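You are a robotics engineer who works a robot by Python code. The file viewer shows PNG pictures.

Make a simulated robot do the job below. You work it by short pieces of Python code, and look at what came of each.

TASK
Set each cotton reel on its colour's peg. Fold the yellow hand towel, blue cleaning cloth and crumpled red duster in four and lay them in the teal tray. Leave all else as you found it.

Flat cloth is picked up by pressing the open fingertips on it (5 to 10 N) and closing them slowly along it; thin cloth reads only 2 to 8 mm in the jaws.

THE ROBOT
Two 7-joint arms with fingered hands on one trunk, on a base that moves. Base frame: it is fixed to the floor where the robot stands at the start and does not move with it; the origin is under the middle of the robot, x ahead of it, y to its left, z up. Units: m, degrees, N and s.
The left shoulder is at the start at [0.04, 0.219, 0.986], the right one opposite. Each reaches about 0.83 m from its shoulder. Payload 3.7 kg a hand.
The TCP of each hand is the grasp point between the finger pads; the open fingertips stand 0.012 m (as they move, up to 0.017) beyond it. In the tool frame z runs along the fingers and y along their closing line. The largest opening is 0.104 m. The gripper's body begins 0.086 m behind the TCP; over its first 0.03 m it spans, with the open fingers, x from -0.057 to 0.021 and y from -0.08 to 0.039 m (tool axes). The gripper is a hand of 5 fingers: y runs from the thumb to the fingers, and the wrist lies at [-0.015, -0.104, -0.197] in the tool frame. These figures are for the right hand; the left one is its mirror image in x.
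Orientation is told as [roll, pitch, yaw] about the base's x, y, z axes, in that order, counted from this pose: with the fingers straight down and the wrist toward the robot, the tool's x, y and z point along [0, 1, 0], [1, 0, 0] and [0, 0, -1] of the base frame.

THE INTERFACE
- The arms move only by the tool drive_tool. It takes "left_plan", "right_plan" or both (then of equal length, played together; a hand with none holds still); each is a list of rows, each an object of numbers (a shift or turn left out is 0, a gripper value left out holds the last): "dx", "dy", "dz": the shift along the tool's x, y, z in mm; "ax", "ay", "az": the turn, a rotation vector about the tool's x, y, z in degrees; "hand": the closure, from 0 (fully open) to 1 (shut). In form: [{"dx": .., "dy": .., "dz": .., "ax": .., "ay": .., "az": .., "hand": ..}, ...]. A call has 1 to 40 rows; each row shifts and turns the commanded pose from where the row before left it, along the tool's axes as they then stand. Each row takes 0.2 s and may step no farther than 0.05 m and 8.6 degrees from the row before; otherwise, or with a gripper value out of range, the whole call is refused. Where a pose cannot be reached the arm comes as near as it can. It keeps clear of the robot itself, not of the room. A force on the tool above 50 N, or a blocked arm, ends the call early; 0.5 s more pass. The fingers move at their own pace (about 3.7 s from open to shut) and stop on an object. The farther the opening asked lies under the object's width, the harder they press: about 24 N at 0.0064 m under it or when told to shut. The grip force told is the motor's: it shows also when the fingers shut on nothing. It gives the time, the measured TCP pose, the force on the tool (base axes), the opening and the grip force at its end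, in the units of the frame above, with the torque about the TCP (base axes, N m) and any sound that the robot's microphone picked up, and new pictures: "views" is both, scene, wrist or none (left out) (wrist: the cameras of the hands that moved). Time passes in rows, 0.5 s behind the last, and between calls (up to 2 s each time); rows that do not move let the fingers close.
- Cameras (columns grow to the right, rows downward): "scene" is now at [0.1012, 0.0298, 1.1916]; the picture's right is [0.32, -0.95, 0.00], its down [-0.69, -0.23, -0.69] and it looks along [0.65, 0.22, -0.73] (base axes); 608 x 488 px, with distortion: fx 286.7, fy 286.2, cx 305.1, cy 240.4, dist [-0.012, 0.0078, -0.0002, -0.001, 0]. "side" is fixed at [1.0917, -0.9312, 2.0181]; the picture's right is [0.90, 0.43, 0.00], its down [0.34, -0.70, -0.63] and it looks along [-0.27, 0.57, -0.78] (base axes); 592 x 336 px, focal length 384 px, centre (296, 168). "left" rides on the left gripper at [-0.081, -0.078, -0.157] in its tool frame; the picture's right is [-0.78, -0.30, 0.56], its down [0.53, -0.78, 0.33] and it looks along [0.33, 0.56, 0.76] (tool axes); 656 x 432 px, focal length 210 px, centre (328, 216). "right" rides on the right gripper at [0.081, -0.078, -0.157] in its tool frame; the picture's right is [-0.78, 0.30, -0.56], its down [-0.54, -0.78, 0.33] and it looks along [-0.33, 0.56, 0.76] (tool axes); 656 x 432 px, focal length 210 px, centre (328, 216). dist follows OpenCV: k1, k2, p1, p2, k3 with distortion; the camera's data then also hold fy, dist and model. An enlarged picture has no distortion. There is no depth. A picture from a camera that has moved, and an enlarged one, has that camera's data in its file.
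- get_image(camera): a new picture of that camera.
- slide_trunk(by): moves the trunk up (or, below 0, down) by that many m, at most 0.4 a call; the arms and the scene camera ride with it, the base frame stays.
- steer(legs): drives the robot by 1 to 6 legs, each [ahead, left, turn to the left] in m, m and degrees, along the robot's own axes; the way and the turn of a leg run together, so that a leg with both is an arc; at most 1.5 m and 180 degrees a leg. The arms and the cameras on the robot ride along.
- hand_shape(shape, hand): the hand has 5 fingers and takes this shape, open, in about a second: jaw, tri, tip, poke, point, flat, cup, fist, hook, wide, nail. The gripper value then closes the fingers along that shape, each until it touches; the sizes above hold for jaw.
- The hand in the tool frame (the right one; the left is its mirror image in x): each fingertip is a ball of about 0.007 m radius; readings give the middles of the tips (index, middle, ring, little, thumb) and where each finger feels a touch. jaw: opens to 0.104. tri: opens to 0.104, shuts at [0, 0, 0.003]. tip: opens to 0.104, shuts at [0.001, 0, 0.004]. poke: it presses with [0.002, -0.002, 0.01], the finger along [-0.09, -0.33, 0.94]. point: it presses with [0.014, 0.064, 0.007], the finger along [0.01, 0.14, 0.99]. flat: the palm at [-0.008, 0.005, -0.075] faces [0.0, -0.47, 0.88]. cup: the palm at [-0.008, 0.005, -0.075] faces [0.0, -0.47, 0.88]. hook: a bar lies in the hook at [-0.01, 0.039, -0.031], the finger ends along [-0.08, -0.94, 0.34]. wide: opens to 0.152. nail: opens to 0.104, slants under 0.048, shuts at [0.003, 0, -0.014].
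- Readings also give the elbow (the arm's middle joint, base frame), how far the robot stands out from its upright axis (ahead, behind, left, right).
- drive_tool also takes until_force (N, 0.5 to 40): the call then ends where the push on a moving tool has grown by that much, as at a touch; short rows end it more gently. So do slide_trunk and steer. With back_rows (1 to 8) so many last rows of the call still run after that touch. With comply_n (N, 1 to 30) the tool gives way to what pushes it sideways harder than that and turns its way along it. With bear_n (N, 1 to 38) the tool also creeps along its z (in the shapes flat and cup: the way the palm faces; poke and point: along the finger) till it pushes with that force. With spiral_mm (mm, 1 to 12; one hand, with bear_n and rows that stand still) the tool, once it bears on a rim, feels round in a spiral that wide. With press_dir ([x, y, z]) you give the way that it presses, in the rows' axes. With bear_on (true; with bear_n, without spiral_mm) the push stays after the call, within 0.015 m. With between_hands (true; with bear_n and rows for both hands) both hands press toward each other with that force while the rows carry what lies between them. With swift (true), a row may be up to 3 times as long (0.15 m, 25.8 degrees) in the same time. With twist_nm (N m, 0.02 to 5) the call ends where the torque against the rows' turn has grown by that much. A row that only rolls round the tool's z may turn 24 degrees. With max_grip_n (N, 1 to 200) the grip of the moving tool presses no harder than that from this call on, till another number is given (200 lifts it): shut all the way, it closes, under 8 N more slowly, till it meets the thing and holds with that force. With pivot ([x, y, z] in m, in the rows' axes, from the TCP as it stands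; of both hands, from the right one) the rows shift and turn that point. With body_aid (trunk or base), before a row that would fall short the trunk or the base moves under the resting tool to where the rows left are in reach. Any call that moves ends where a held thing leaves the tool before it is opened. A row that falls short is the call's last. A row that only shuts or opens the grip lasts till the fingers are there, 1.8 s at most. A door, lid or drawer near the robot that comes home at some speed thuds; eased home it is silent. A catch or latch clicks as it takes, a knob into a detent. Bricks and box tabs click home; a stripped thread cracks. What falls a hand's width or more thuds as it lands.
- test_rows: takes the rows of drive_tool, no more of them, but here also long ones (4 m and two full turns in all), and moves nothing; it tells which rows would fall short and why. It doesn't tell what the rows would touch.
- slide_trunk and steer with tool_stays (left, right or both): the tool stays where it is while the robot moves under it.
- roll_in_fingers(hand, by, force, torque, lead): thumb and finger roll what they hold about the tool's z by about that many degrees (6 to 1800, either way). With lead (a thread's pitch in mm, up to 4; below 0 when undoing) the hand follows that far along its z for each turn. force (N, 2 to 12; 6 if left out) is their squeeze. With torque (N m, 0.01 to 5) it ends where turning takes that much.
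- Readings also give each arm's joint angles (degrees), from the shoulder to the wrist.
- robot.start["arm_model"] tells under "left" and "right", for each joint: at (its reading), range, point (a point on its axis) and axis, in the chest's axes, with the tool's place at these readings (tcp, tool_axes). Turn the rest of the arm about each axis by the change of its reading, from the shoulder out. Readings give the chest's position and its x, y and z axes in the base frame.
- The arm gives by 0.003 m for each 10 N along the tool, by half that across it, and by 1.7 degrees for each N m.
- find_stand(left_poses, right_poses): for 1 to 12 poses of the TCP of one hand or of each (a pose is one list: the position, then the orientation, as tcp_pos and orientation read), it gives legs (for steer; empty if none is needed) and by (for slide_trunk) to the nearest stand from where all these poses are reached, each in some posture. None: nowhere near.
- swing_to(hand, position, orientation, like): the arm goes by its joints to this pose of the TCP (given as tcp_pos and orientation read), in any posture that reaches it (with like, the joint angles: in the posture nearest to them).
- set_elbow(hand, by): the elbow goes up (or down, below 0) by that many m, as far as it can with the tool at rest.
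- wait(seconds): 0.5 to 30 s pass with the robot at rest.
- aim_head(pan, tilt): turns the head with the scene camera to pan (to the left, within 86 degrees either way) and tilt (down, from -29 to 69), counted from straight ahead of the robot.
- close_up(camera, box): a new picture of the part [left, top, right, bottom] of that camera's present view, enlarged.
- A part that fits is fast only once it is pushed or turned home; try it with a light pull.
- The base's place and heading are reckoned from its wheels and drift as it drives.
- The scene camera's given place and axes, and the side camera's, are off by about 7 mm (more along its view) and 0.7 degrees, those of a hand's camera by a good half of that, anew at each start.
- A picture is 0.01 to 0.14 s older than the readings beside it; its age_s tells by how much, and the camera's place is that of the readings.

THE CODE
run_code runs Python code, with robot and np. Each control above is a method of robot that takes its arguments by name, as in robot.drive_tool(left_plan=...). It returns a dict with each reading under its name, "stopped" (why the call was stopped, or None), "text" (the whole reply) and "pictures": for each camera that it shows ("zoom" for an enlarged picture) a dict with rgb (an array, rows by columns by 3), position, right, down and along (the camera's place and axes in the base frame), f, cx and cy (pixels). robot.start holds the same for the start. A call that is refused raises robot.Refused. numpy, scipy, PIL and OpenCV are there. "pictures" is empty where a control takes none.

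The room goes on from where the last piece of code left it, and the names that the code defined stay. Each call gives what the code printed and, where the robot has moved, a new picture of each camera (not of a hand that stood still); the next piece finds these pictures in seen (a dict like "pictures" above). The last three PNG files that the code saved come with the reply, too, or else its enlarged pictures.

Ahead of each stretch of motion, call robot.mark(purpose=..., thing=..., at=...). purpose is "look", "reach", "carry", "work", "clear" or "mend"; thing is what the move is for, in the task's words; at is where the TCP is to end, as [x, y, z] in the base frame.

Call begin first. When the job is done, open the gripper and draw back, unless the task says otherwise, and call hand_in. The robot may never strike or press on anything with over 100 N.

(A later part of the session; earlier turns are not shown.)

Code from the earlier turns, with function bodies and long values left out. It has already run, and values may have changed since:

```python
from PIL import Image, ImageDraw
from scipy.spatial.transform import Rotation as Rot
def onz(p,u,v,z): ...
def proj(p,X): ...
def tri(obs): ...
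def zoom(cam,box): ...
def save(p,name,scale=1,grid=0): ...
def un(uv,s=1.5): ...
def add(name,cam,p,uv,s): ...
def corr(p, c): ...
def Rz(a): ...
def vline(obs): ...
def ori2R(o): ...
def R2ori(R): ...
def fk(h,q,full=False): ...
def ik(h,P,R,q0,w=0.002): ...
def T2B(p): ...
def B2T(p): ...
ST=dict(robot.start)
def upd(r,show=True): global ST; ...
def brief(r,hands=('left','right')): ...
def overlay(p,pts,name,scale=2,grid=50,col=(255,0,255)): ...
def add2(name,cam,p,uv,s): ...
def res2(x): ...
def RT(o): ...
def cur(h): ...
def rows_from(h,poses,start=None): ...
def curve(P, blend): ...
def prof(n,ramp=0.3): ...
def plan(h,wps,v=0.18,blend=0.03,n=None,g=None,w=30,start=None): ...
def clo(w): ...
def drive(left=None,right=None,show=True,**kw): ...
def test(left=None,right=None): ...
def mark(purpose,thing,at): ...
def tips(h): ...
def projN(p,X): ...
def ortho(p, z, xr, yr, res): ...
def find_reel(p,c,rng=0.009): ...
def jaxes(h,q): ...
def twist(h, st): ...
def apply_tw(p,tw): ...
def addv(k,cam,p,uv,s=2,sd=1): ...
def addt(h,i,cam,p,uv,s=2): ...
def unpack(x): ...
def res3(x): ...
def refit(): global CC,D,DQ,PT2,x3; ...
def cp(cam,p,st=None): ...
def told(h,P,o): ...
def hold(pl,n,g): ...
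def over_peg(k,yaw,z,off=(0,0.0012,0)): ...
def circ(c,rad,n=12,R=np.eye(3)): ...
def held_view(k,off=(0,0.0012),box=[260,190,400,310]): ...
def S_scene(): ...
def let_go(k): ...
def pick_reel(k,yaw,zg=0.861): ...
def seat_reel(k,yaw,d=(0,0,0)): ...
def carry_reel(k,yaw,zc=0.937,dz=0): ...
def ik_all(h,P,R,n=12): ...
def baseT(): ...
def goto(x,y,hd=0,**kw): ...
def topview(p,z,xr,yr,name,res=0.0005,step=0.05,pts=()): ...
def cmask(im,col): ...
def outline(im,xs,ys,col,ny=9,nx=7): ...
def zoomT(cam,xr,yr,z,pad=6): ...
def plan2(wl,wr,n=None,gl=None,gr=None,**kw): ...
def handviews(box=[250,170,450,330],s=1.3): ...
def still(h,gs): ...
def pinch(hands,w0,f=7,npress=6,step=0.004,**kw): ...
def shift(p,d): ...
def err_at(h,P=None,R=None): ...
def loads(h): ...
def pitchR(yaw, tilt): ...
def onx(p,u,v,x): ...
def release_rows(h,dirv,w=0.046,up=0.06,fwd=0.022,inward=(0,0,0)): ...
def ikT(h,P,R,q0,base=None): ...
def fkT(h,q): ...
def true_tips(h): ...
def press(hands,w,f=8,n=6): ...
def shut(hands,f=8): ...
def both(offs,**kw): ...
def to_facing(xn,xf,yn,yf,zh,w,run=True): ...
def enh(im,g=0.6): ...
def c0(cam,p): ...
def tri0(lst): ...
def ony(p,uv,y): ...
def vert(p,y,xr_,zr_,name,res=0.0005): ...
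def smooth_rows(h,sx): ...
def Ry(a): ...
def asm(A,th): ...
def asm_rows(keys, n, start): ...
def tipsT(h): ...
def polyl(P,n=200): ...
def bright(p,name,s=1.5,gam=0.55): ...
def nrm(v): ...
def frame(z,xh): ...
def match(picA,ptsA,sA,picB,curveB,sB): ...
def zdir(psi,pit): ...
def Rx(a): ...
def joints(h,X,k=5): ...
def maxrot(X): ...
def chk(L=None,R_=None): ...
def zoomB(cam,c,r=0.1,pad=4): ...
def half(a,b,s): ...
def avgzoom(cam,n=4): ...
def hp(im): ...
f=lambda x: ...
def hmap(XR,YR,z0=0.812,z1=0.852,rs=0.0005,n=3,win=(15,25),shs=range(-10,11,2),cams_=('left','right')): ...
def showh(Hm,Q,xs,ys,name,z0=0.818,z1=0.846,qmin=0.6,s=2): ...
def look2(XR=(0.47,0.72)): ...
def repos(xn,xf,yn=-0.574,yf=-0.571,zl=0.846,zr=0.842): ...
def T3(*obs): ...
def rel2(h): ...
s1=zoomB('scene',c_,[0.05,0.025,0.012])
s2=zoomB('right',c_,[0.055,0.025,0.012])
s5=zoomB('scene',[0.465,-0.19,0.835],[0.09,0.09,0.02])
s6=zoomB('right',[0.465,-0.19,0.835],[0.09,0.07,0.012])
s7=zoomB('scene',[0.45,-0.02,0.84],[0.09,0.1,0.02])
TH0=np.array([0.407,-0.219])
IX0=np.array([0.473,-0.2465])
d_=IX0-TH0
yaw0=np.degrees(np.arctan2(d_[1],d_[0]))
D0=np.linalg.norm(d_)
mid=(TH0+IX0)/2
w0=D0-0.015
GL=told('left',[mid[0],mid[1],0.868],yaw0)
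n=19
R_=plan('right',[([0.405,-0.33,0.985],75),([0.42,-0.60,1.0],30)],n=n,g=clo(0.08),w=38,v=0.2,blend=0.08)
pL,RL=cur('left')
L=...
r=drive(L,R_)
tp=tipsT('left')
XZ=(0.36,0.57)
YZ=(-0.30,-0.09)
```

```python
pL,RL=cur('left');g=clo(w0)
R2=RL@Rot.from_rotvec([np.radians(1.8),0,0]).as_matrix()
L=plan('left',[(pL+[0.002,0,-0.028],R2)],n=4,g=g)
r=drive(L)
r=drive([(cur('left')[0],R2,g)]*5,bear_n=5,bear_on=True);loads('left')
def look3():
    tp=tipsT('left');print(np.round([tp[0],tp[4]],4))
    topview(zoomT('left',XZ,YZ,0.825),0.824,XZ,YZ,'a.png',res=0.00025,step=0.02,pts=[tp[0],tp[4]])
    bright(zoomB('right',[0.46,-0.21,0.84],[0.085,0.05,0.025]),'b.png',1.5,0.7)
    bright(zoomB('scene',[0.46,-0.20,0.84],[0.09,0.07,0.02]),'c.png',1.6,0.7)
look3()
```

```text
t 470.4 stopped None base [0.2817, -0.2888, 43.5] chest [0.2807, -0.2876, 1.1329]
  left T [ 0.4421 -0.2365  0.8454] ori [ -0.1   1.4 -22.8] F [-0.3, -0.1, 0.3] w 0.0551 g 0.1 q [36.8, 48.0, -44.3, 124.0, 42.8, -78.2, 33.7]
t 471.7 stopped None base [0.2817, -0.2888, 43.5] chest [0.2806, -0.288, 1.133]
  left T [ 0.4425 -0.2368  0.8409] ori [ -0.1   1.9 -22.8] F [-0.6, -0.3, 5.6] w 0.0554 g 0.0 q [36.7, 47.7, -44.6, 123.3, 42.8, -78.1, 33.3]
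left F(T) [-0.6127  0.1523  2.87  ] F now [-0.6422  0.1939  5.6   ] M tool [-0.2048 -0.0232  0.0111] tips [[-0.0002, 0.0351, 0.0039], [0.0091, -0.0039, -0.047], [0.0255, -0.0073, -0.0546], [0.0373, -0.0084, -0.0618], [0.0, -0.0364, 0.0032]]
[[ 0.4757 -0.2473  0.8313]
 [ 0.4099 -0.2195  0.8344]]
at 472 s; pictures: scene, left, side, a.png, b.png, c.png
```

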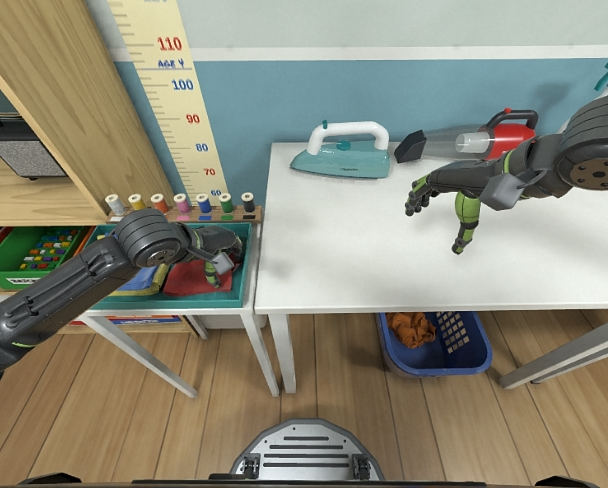

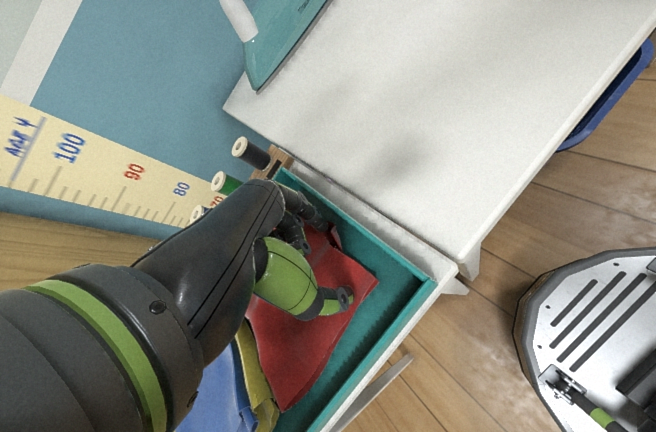

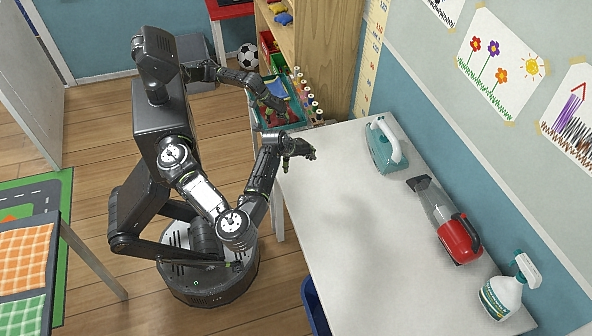

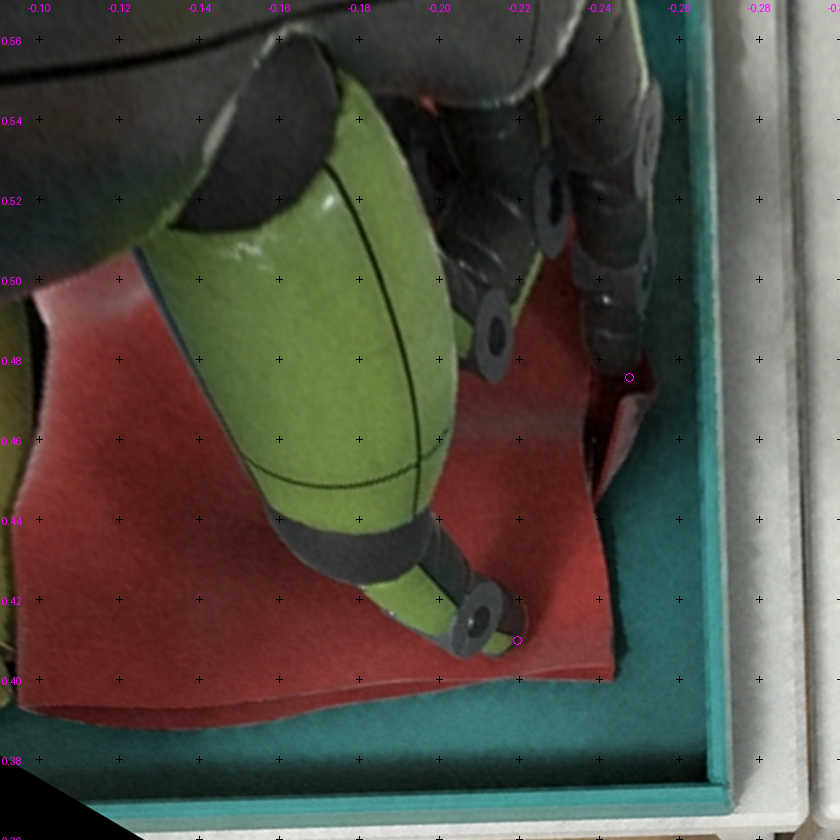

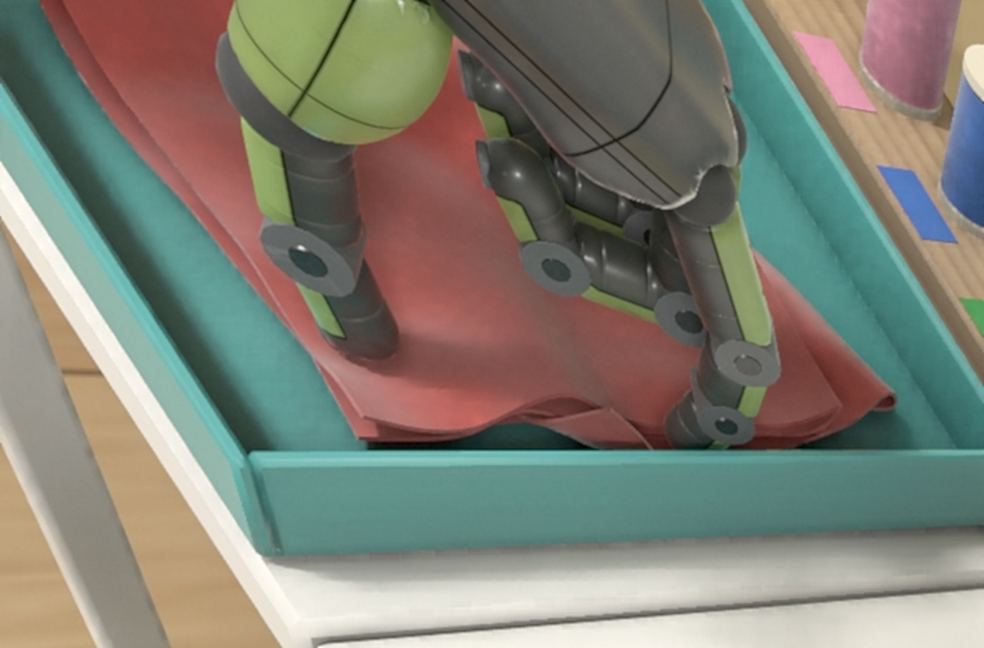

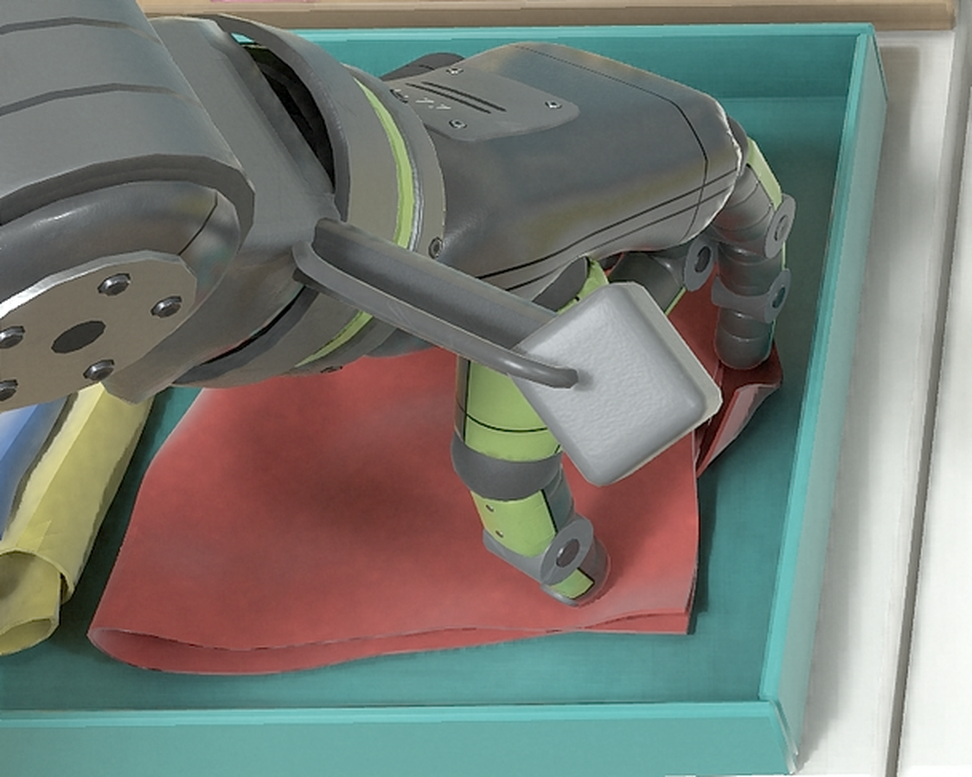

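```python
pL,RL=cur('left')
R3=RL@Rot.from_rotvec([np.radians(-2.2),0,0]).as_matrix()
r=drive([(pL+[0,0,-0.001],R3,g)]*4,bear_n=5.5,bear_on=True);loads('left')
print(np.round([tipsT('left')[0],tipsT('left')[4]],4))
```

```text
t 472.8 stopped None base [0.2817, -0.2888, 43.5] chest [0.2806, -0.288, 1.1329]
  left T [ 0.4416 -0.2365  0.8408] ori [ -0.2   0.2 -22.8] F [0.0, -0.2, 4.7] w 0.0564 g 0.0 q [35.2, 48.7, -44.2, 124.4, 41.5, -76.1, 33.9]
left F(T) [ 0.0319 -0.1264  6.17  ] F now [-0.1373 -0.1454  4.7   ] M tool [ 0.1405 -0.0326  0.0096] tips [[-0.0002, 0.0351, 0.0039], [0.0091, -0.0039, -0.047], [0.0255, -0.0073, -0.0546], [0.0373, -0.0084, -0.0618], [0.0, -0.0364, 0.0032]]
[[ 0.4749 -0.2471  0.8322]
 [ 0.409  -0.2192  0.8332]]
at 473 s; pictures: scene, side
```

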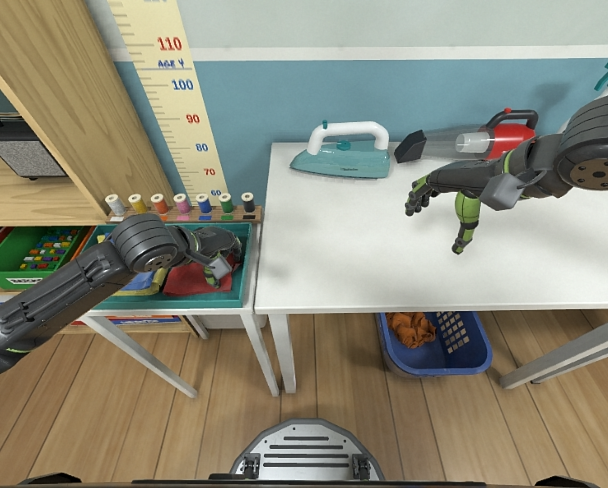

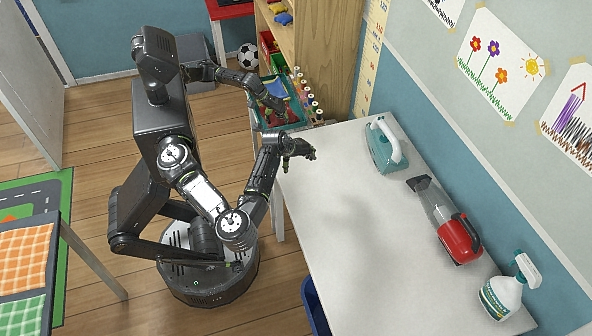

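```python
tp=tipsT('left');Th=tp[4][:2].copy();Ix=tp[0][:2].copy();pL,RL=cur('left')
off=pL[:2]-(Th+Ix)/2;Dref=np.linalg.norm(Ix-Th);wref=w0
def pose_for(I,z,tilt=1.2):
    d=np.array(I)-Th;yw=np.degrees(np.arctan2(d[1],d[0]));Dd=np.linalg.norm(d)
    Rm=RT(yw)@Rot.from_rotvec([np.radians(tilt),0,0]).as_matrix()
    return (np.r_[(Th+np.array(I))/2+off,z],Rm,clo(wref+Dd-Dref))
L=[pose_for(Ix,pL[2])]+[pose_for([Ix[0]-0.0036*k,Ix[1]-0.0002*k],pL[2]) for k in range(1,5)]
L+=[L[-1]]
print([(np.round(a[0],4),round(a[2],3)) for a in L])
r=drive(L,bear_n=5.5,bear_on=True);loads('left')
look3()
```

```text
[(array([ 0.4416, -0.2365,  0.8408]), np.float64(0.457)), (array([ 0.4398, -0.2366,  0.8408]), np.float64(0.488)), (array([ 0.438 , -0.2367,  0.8408]), np.float64(0.518)), (array([ 0.4362, -0.2368,  0.8408]), np.float64(0.548)), (array([ 0.4344, -0.2369,  0.8408]), np.float64(0.578)), (array([ 0.4344, -0.2369,  0.8408]), np.float64(0.578))]
t 474.5 stopped None base [0.2817, -0.2888, 43.5] chest [0.2806, -0.288, 1.133]
  left T [ 0.4347 -0.2371  0.8407] ori [  0.2   0.7 -28.9] F [0.2, 0.2, 6.2] w 0.0446 g 0.1 q [35.6, 50.2, -44.4, 124.4, 45.8, -73.7, 27.7]
left F(T) [ 0.0319 -0.1264  6.17  ] F now [0.2827 0.0081 6.2   ] M tool [ 0.0365 -0.0213  0.0204] tips [[-0.0004, 0.0318, 0.0035], [0.0093, -0.0034, -0.0494], [0.0244, -0.0072, -0.0557], [0.0359, -0.0083, -0.0612], [0.0005, -0.0324, 0.0031]]
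[[ 0.4633 -0.2496  0.8323]
 [ 0.4076 -0.2178  0.8334]]
at 475 s; pictures: scene, left, side, a.png, b.png, c.png
```

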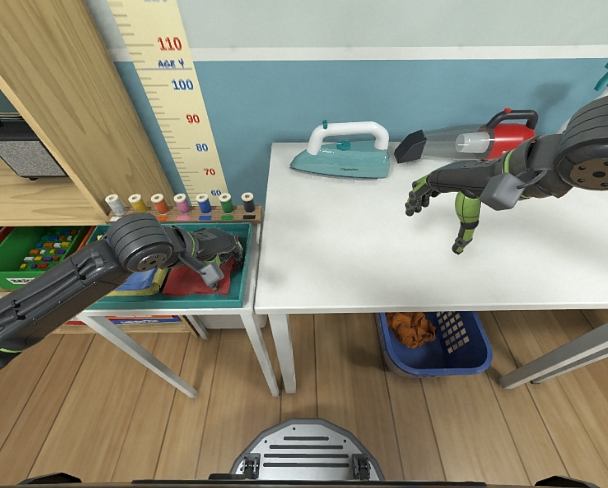

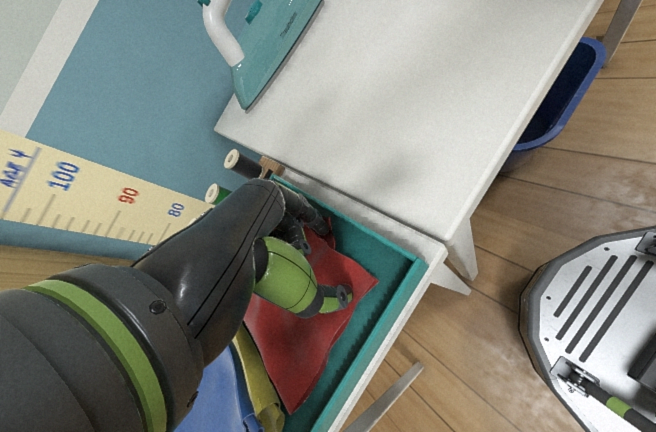

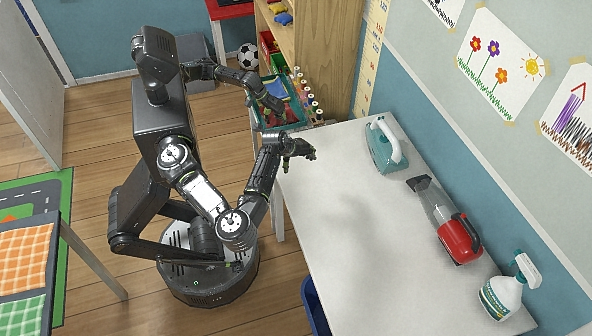

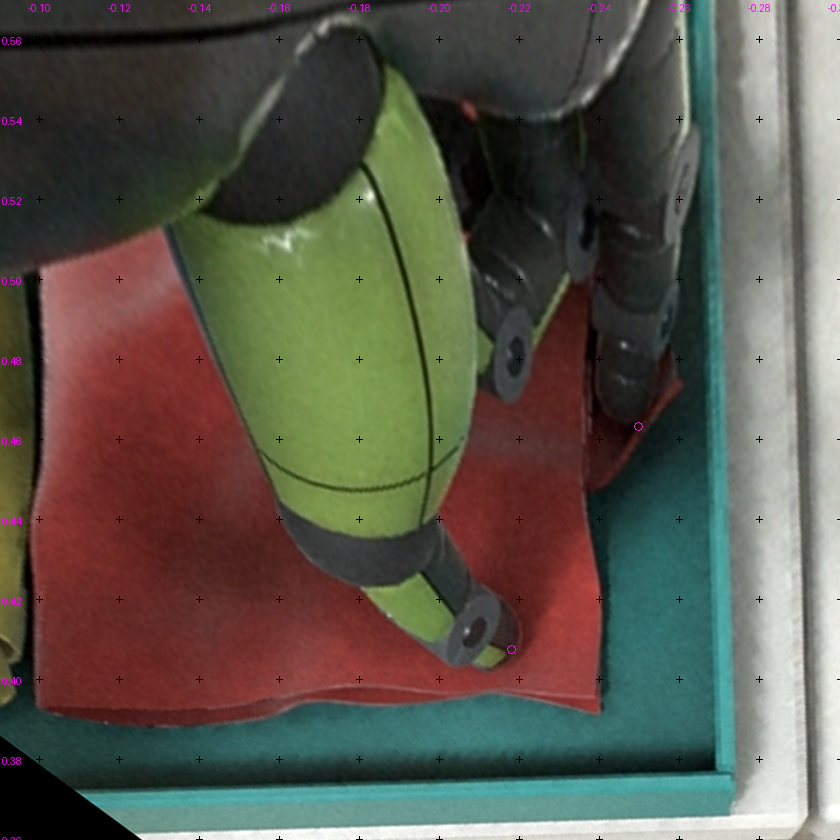

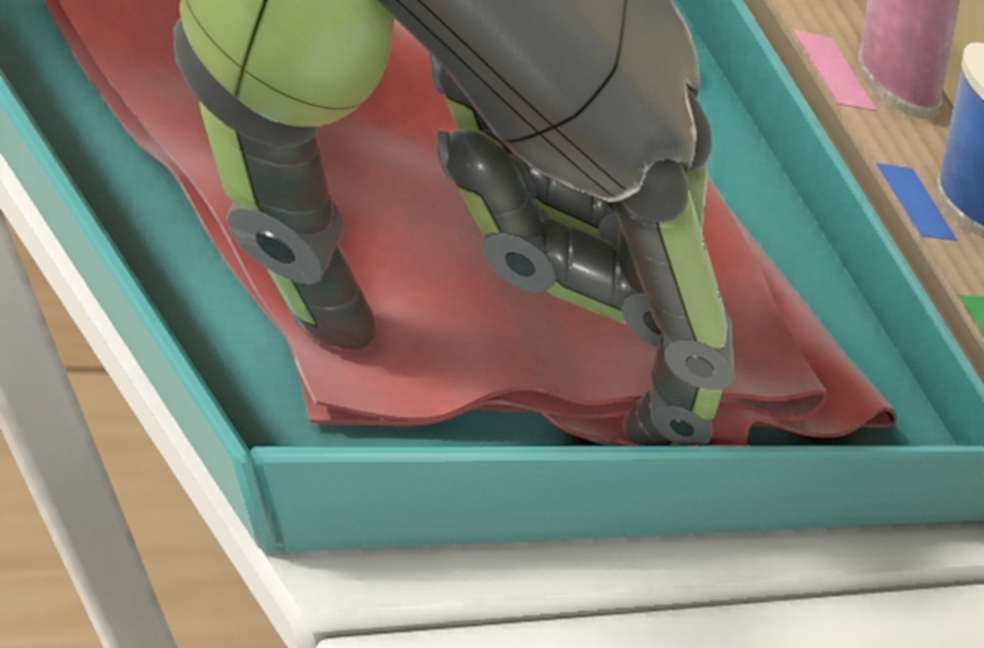

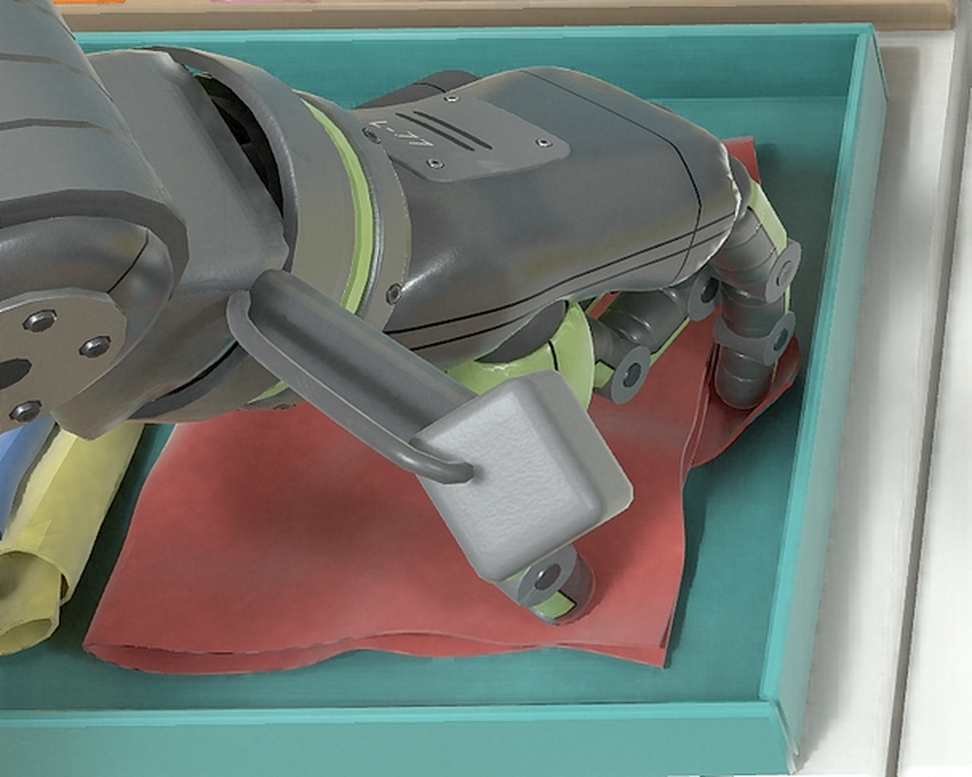

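```python
pL,RL=cur('left');wn=ST['left_grip_width'];u=RL[:,1]*[1,1,0]
Rk=RT(-28.9)@Rot.from_rotvec([np.radians(1.3),0,0]).as_matrix()
L=[(pL-u*0.00175*max(0,k-0.5),Rk,clo(0.0439-0.0035*k)) for k in range(1,4)]
L+=[(pL-u*0.00175*3,Rk,L[-1][2])]*2
r=drive(L,bear_n=6,bear_on=True);loads('left')
look3()
```

```text
t 476.3 stopped None base [0.2817, -0.2888, 43.5] chest [0.28, -0.2886, 1.133]
  left T [ 0.4303 -0.235   0.8407] ori [  0.    1.1 -29.1] F [-0.7, -0.6, 9.3] w 0.036 g 0.6 q [35.3, 50.9, -44.2, 124.9, 46.5, -73.7, 27.7]
left F(T) [ 0.0319 -0.1264  6.17  ] F now [-0.9209  0.0445  9.3   ] M tool [-0.1091 -0.0171  0.0203] tips [[-0.0001, 0.0246, 0.004], [0.0089, -0.0042, -0.0479], [0.0248, -0.0082, -0.0569], [0.0357, -0.0086, -0.0632], [0.0012, -0.0303, 0.0031]]
[[ 0.4527 -0.2439  0.8317]
 [ 0.4054 -0.2161  0.8336]]
at 476 s; pictures: scene, left, side, a.png, b.png, c.png
```

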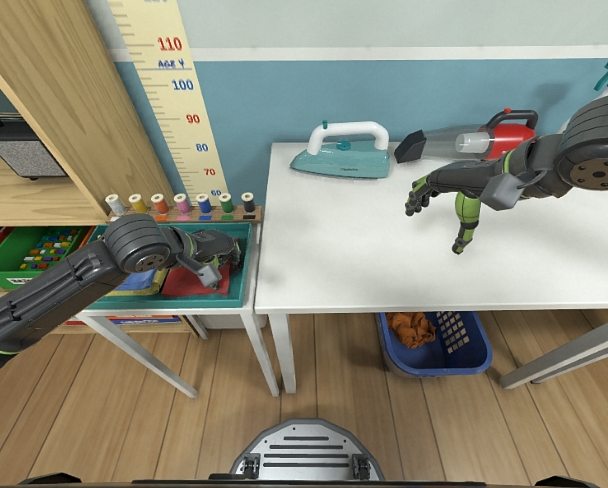

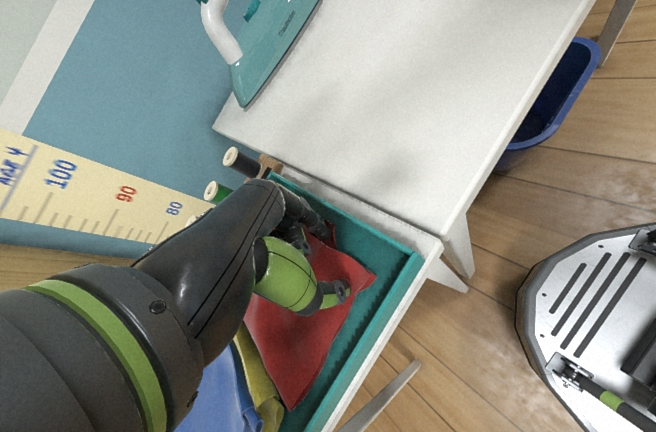

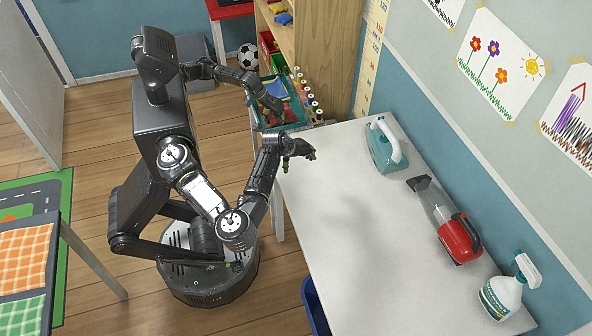

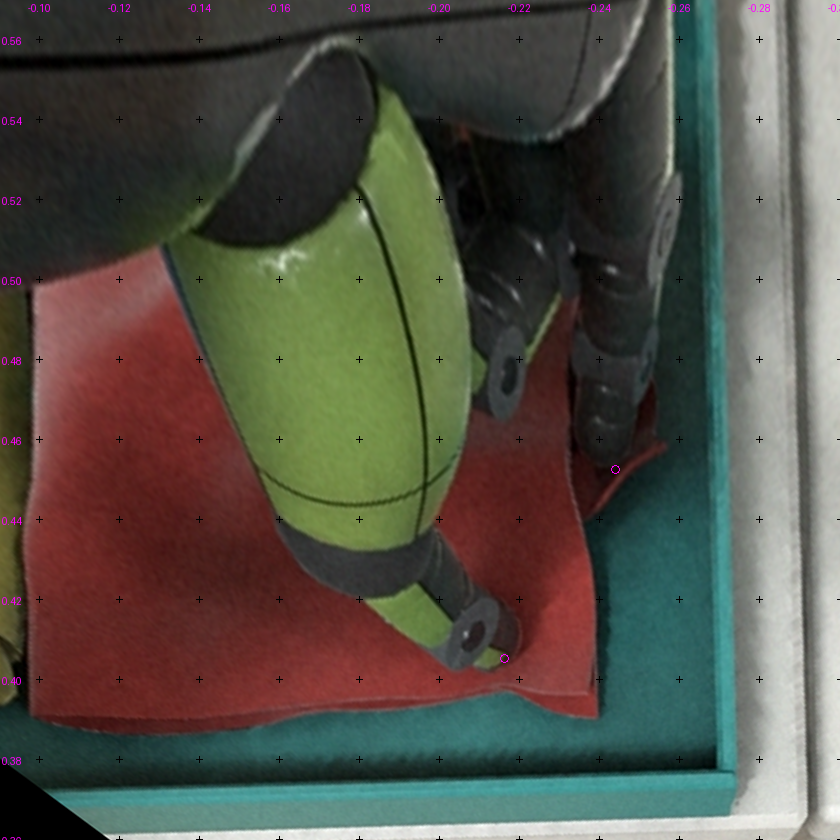

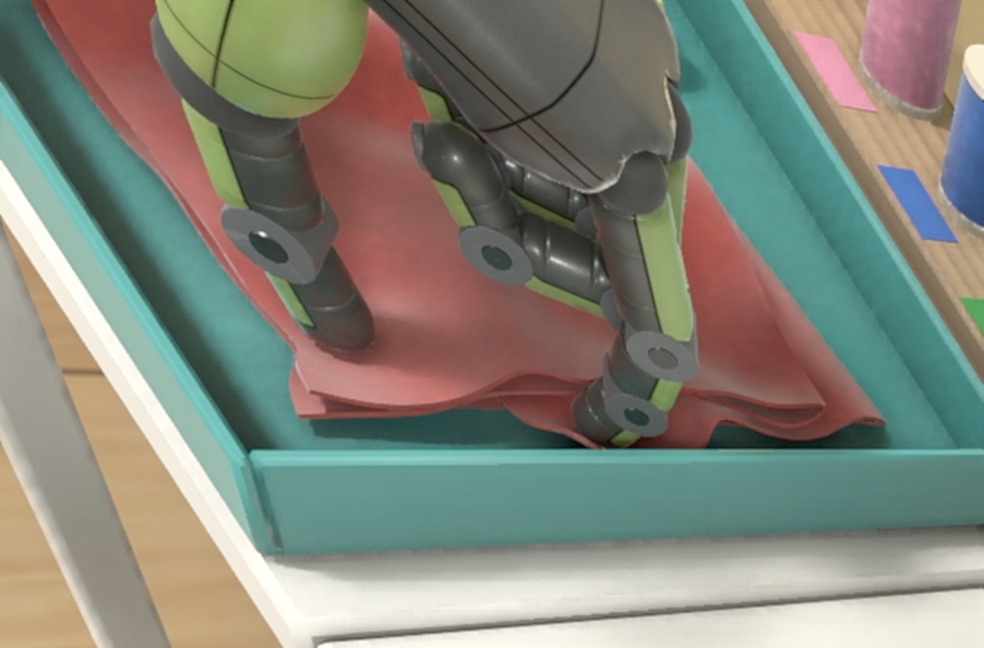

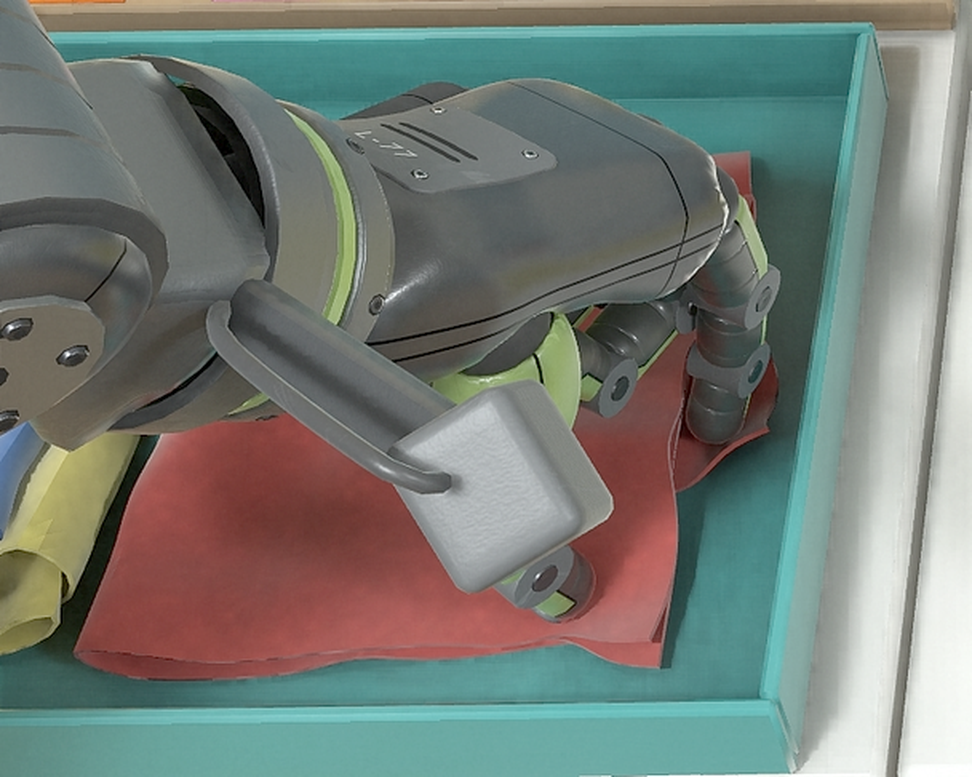

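```python
tp=tipsT('left');Th=tp[4][:2].copy();Ix=tp[0][:2].copy();pL,RL=cur('left')
off=pL[:2]-(Th+Ix)/2;Dref=np.linalg.norm(Ix-Th);wref=0.0334
tgt=np.array([0.4345,-0.2422])
P_=[pose_for(Ix+(tgt-Ix)*k/5,pL[2],1.2) for k in range(6)]
Pm=[pose_for(Ix+(tgt-Ix)*max(0,k-0.5)/5,pL[2],1.2) for k in range(6)]
L=[(Pm[k][0],Pm[k][1],P_[k][2]) for k in range(1,6)]+[P_[-1]]*2
print([round(0.104*(1-a[2]),4) for a in L])
r=drive(L,bear_n=5.5,bear_on=True);loads('left')
look3()
```

```text
[np.float64(0.0301), np.float64(0.0269), np.float64(0.0237), np.float64(0.0206), np.float64(0.0176), np.float64(0.0176), np.float64(0.0176)]
t 478.3 stopped None base [0.2817, -0.2888, 43.5] chest [0.2802, -0.2885, 1.133]
  left T [ 0.4217 -0.2344  0.8406] ori [ -0.    1.3 -41.9] F [0.5, -0.3, 9.4] w 0.0185 g 0.1 q [36.1, 53.8, -44.4, 123.1, 57.1, -68.3, 12.5]
left F(T) [ 0.0319 -0.1264  6.17  ] F now [ 0.1575 -0.5614  9.4   ] M tool [ 0.0489  0.0413 -0.0009] tips [[-0.0003, 0.0172, 0.0041], [0.007, -0.0037, -0.0473], [0.0248, -0.0082, -0.0569], [0.0375, -0.0079, -0.0625], [-0.001, -0.0171, 0.0034]]
[[ 0.4353 -0.2429  0.8315]
 [ 0.4093 -0.2205  0.833 ]]
at 478 s; pictures: scene, left, side, a.png, b.png, c.png
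```

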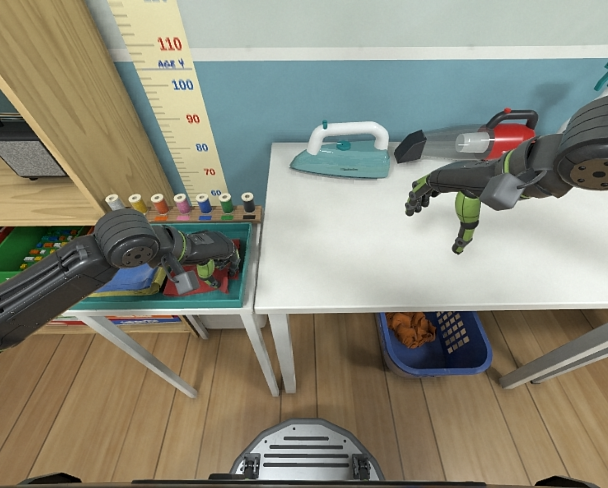

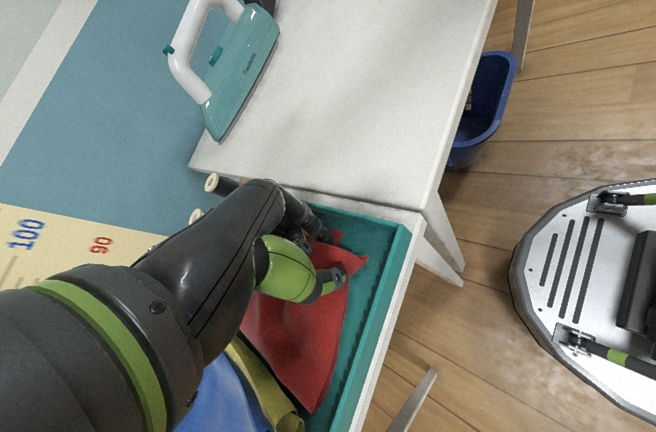

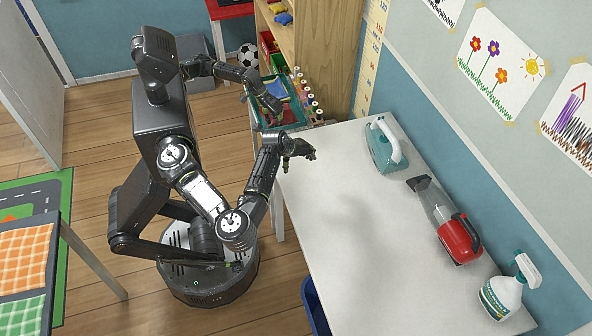

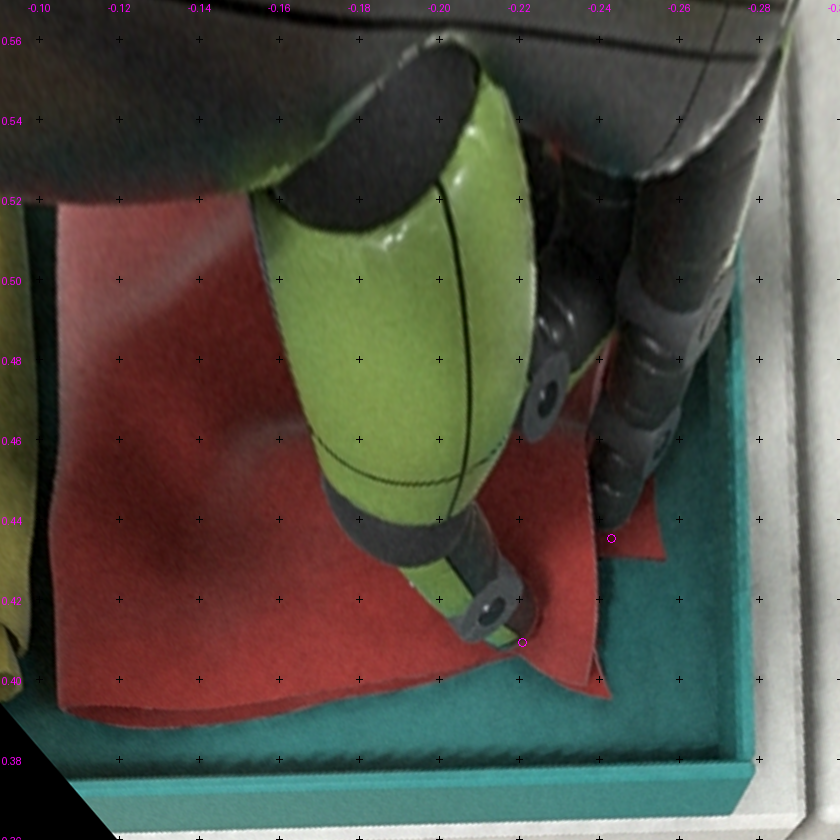

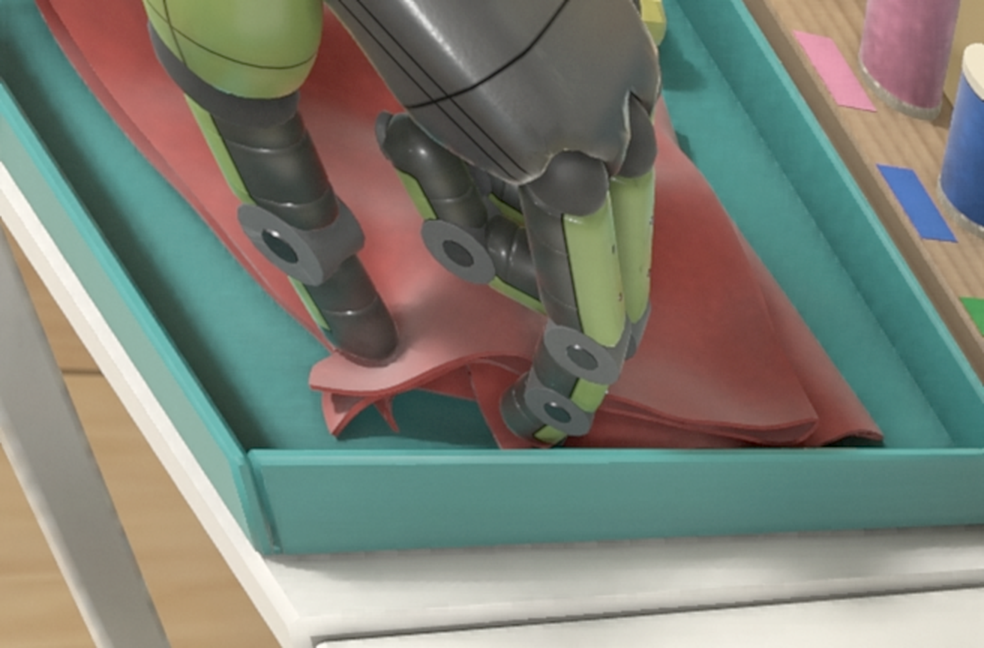

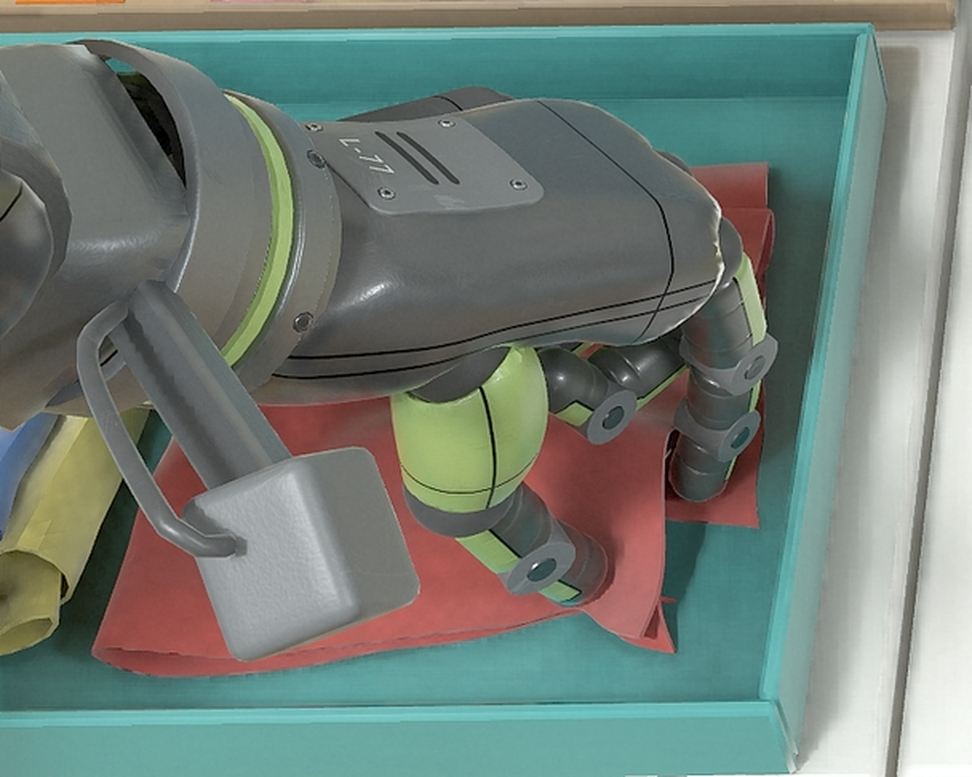

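```python
pL,RL=cur('left');g0=L[-1][2]
L=[(pL+[0,0,0.003],RL,g0),(pL+[0,0,0.007],RL,clo(0.022)),(pL+[0,0,0.015],RL,clo(0.026)),(pL+[0,0,0.028],RL,clo(0.028))]
L2=plan('left',[(pL+[0,0.004,0.09],-39),([0.42,-0.19,1.04],-30)],start=(L[-1][0],RL),v=0.16,blend=0.04,n=9,g=clo(0.08))
L2[0]=(L2[0][0]+[0,0,0.008],L2[0][1],clo(0.03));L2[1]=(L2[1][0]+[0,0,0.008],L2[1][1],clo(0.035));L2[2]=(L2[2][0]+[0,0,0.004],L2[2][1],clo(0.05))
L=L+L2;print([round(a[0][2],3) for a in L])
if chk(L):
    mark('clear','crumpled red duster',L[-1][0])
    r=drive(L)
    bright(zoomB('scene',[0.465,-0.19,0.835],[0.09,0.09,0.02]),'a.png',1.6,0.7)
    bright(zoomB('right',[0.46,-0.20,0.84],[0.085,0.06,0.025]),'b.png',1.5,0.7)
    topview(zoomT('scene',(0.35,0.58),(-0.30,0.10),0.83),0.832,(0.35,0.58),(-0.30,0.10),'c.png',res=0.0004)
```

```text
[np.float64(0.844), np.float64(0.848), np.float64(0.856), np.float64(0.869), np.float64(0.884), np.float64(0.902), np.float64(0.923), np.float64(0.944), np.float64(0.968), np.float64(0.992), np.float64(1.016), np.float64(1.033), np.float64(1.04)]
13 [np.float64(2.8)] ['every row is in reach']
t 481.6 stopped None base [0.2817, -0.2888, 43.5] chest [0.2805, -0.2875, 1.1329]
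  left T [ 0.4205 -0.1892  1.037 ] ori [ -0.2   0.3 -29.9] F [-0.3, -0.2, -0.1] w 0.0789 g 0.0 q [61.5, 56.6, -31.8, 125.6, 77.9, -94.0, 26.6]
at 482 s; pictures: scene, left, side, a.png, b.png, c.png
```

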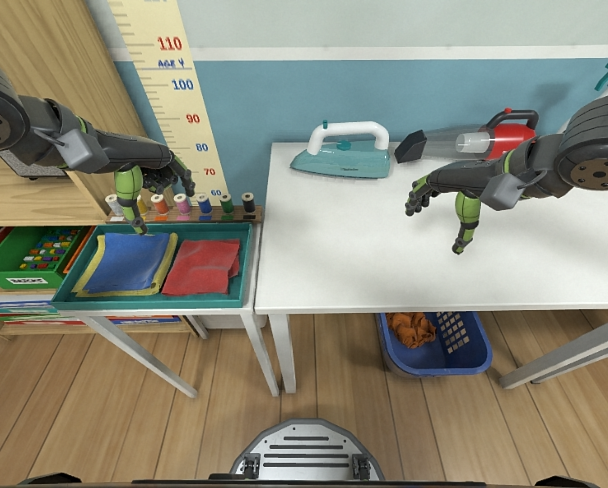

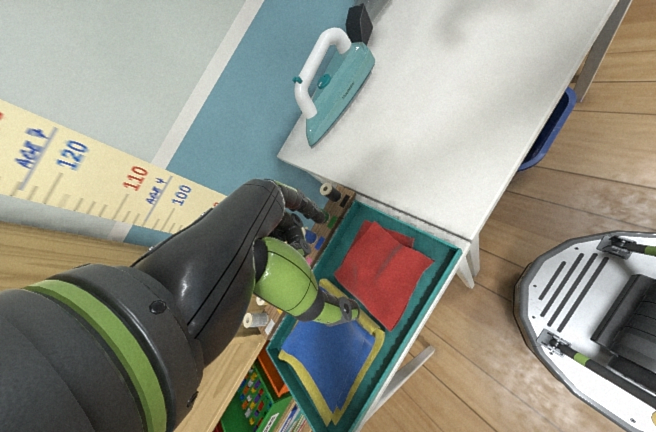

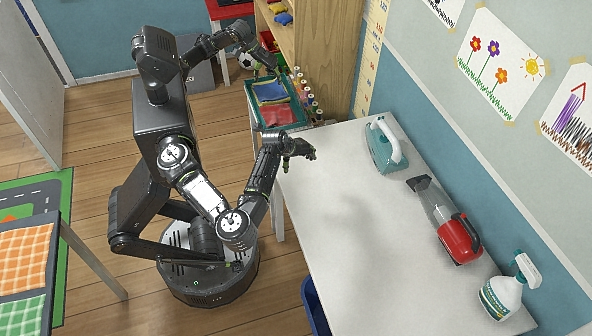

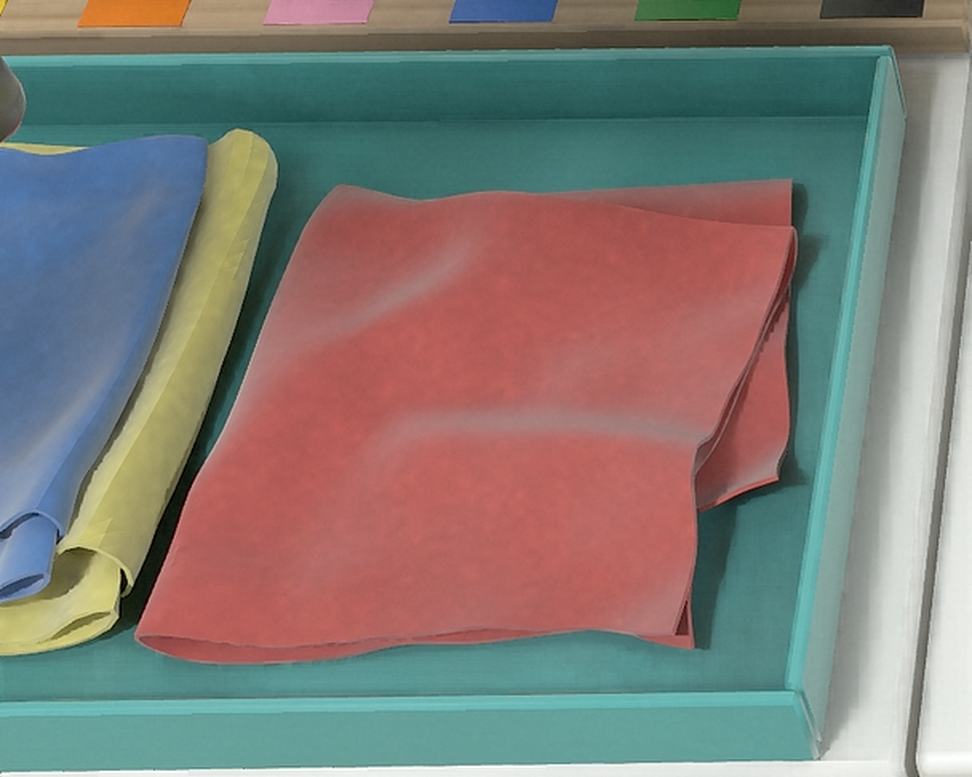

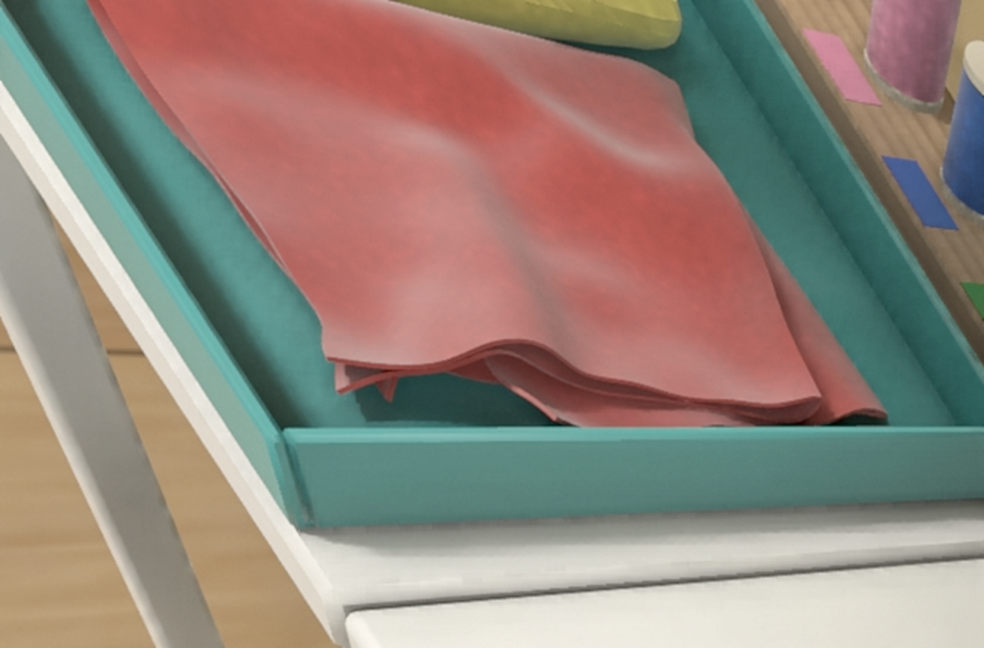

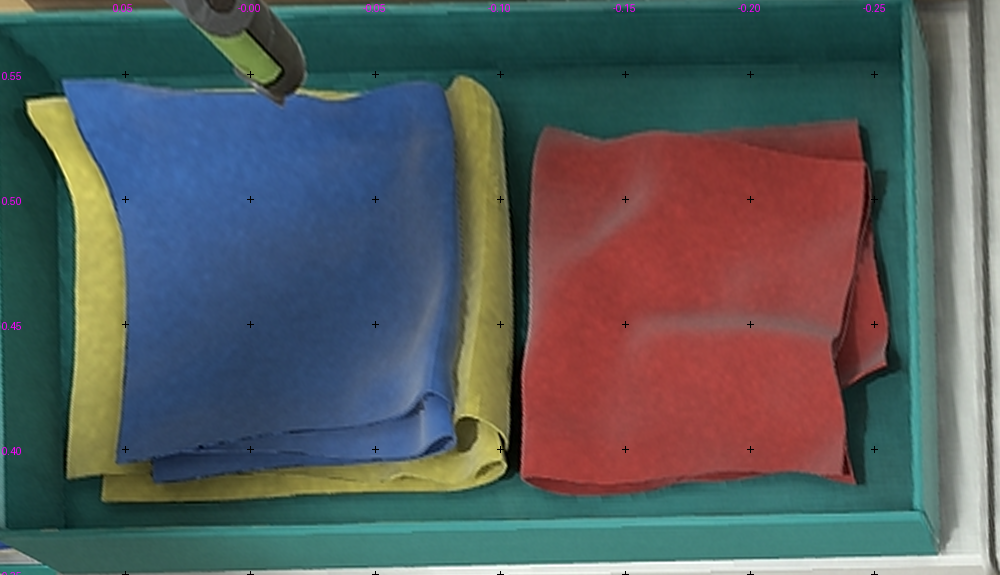

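```python
bright(zoom('scene',[95,180,275,235]),'a.png',1.9,0.8)
now=robot.get_image(camera='side')['pictures']['side']['rgb'];st=robot.start['pictures']['side']['rgb']
Image.fromarray(np.vstack([st,now])).resize((1184,1344),Image.LANCZOS).save('b.png')
bright(zoom('side',[235,60,335,140]),'c.png',1.8,0.8)
```

```text
at 482 s; pictures: a.png, b.png, c.png
```

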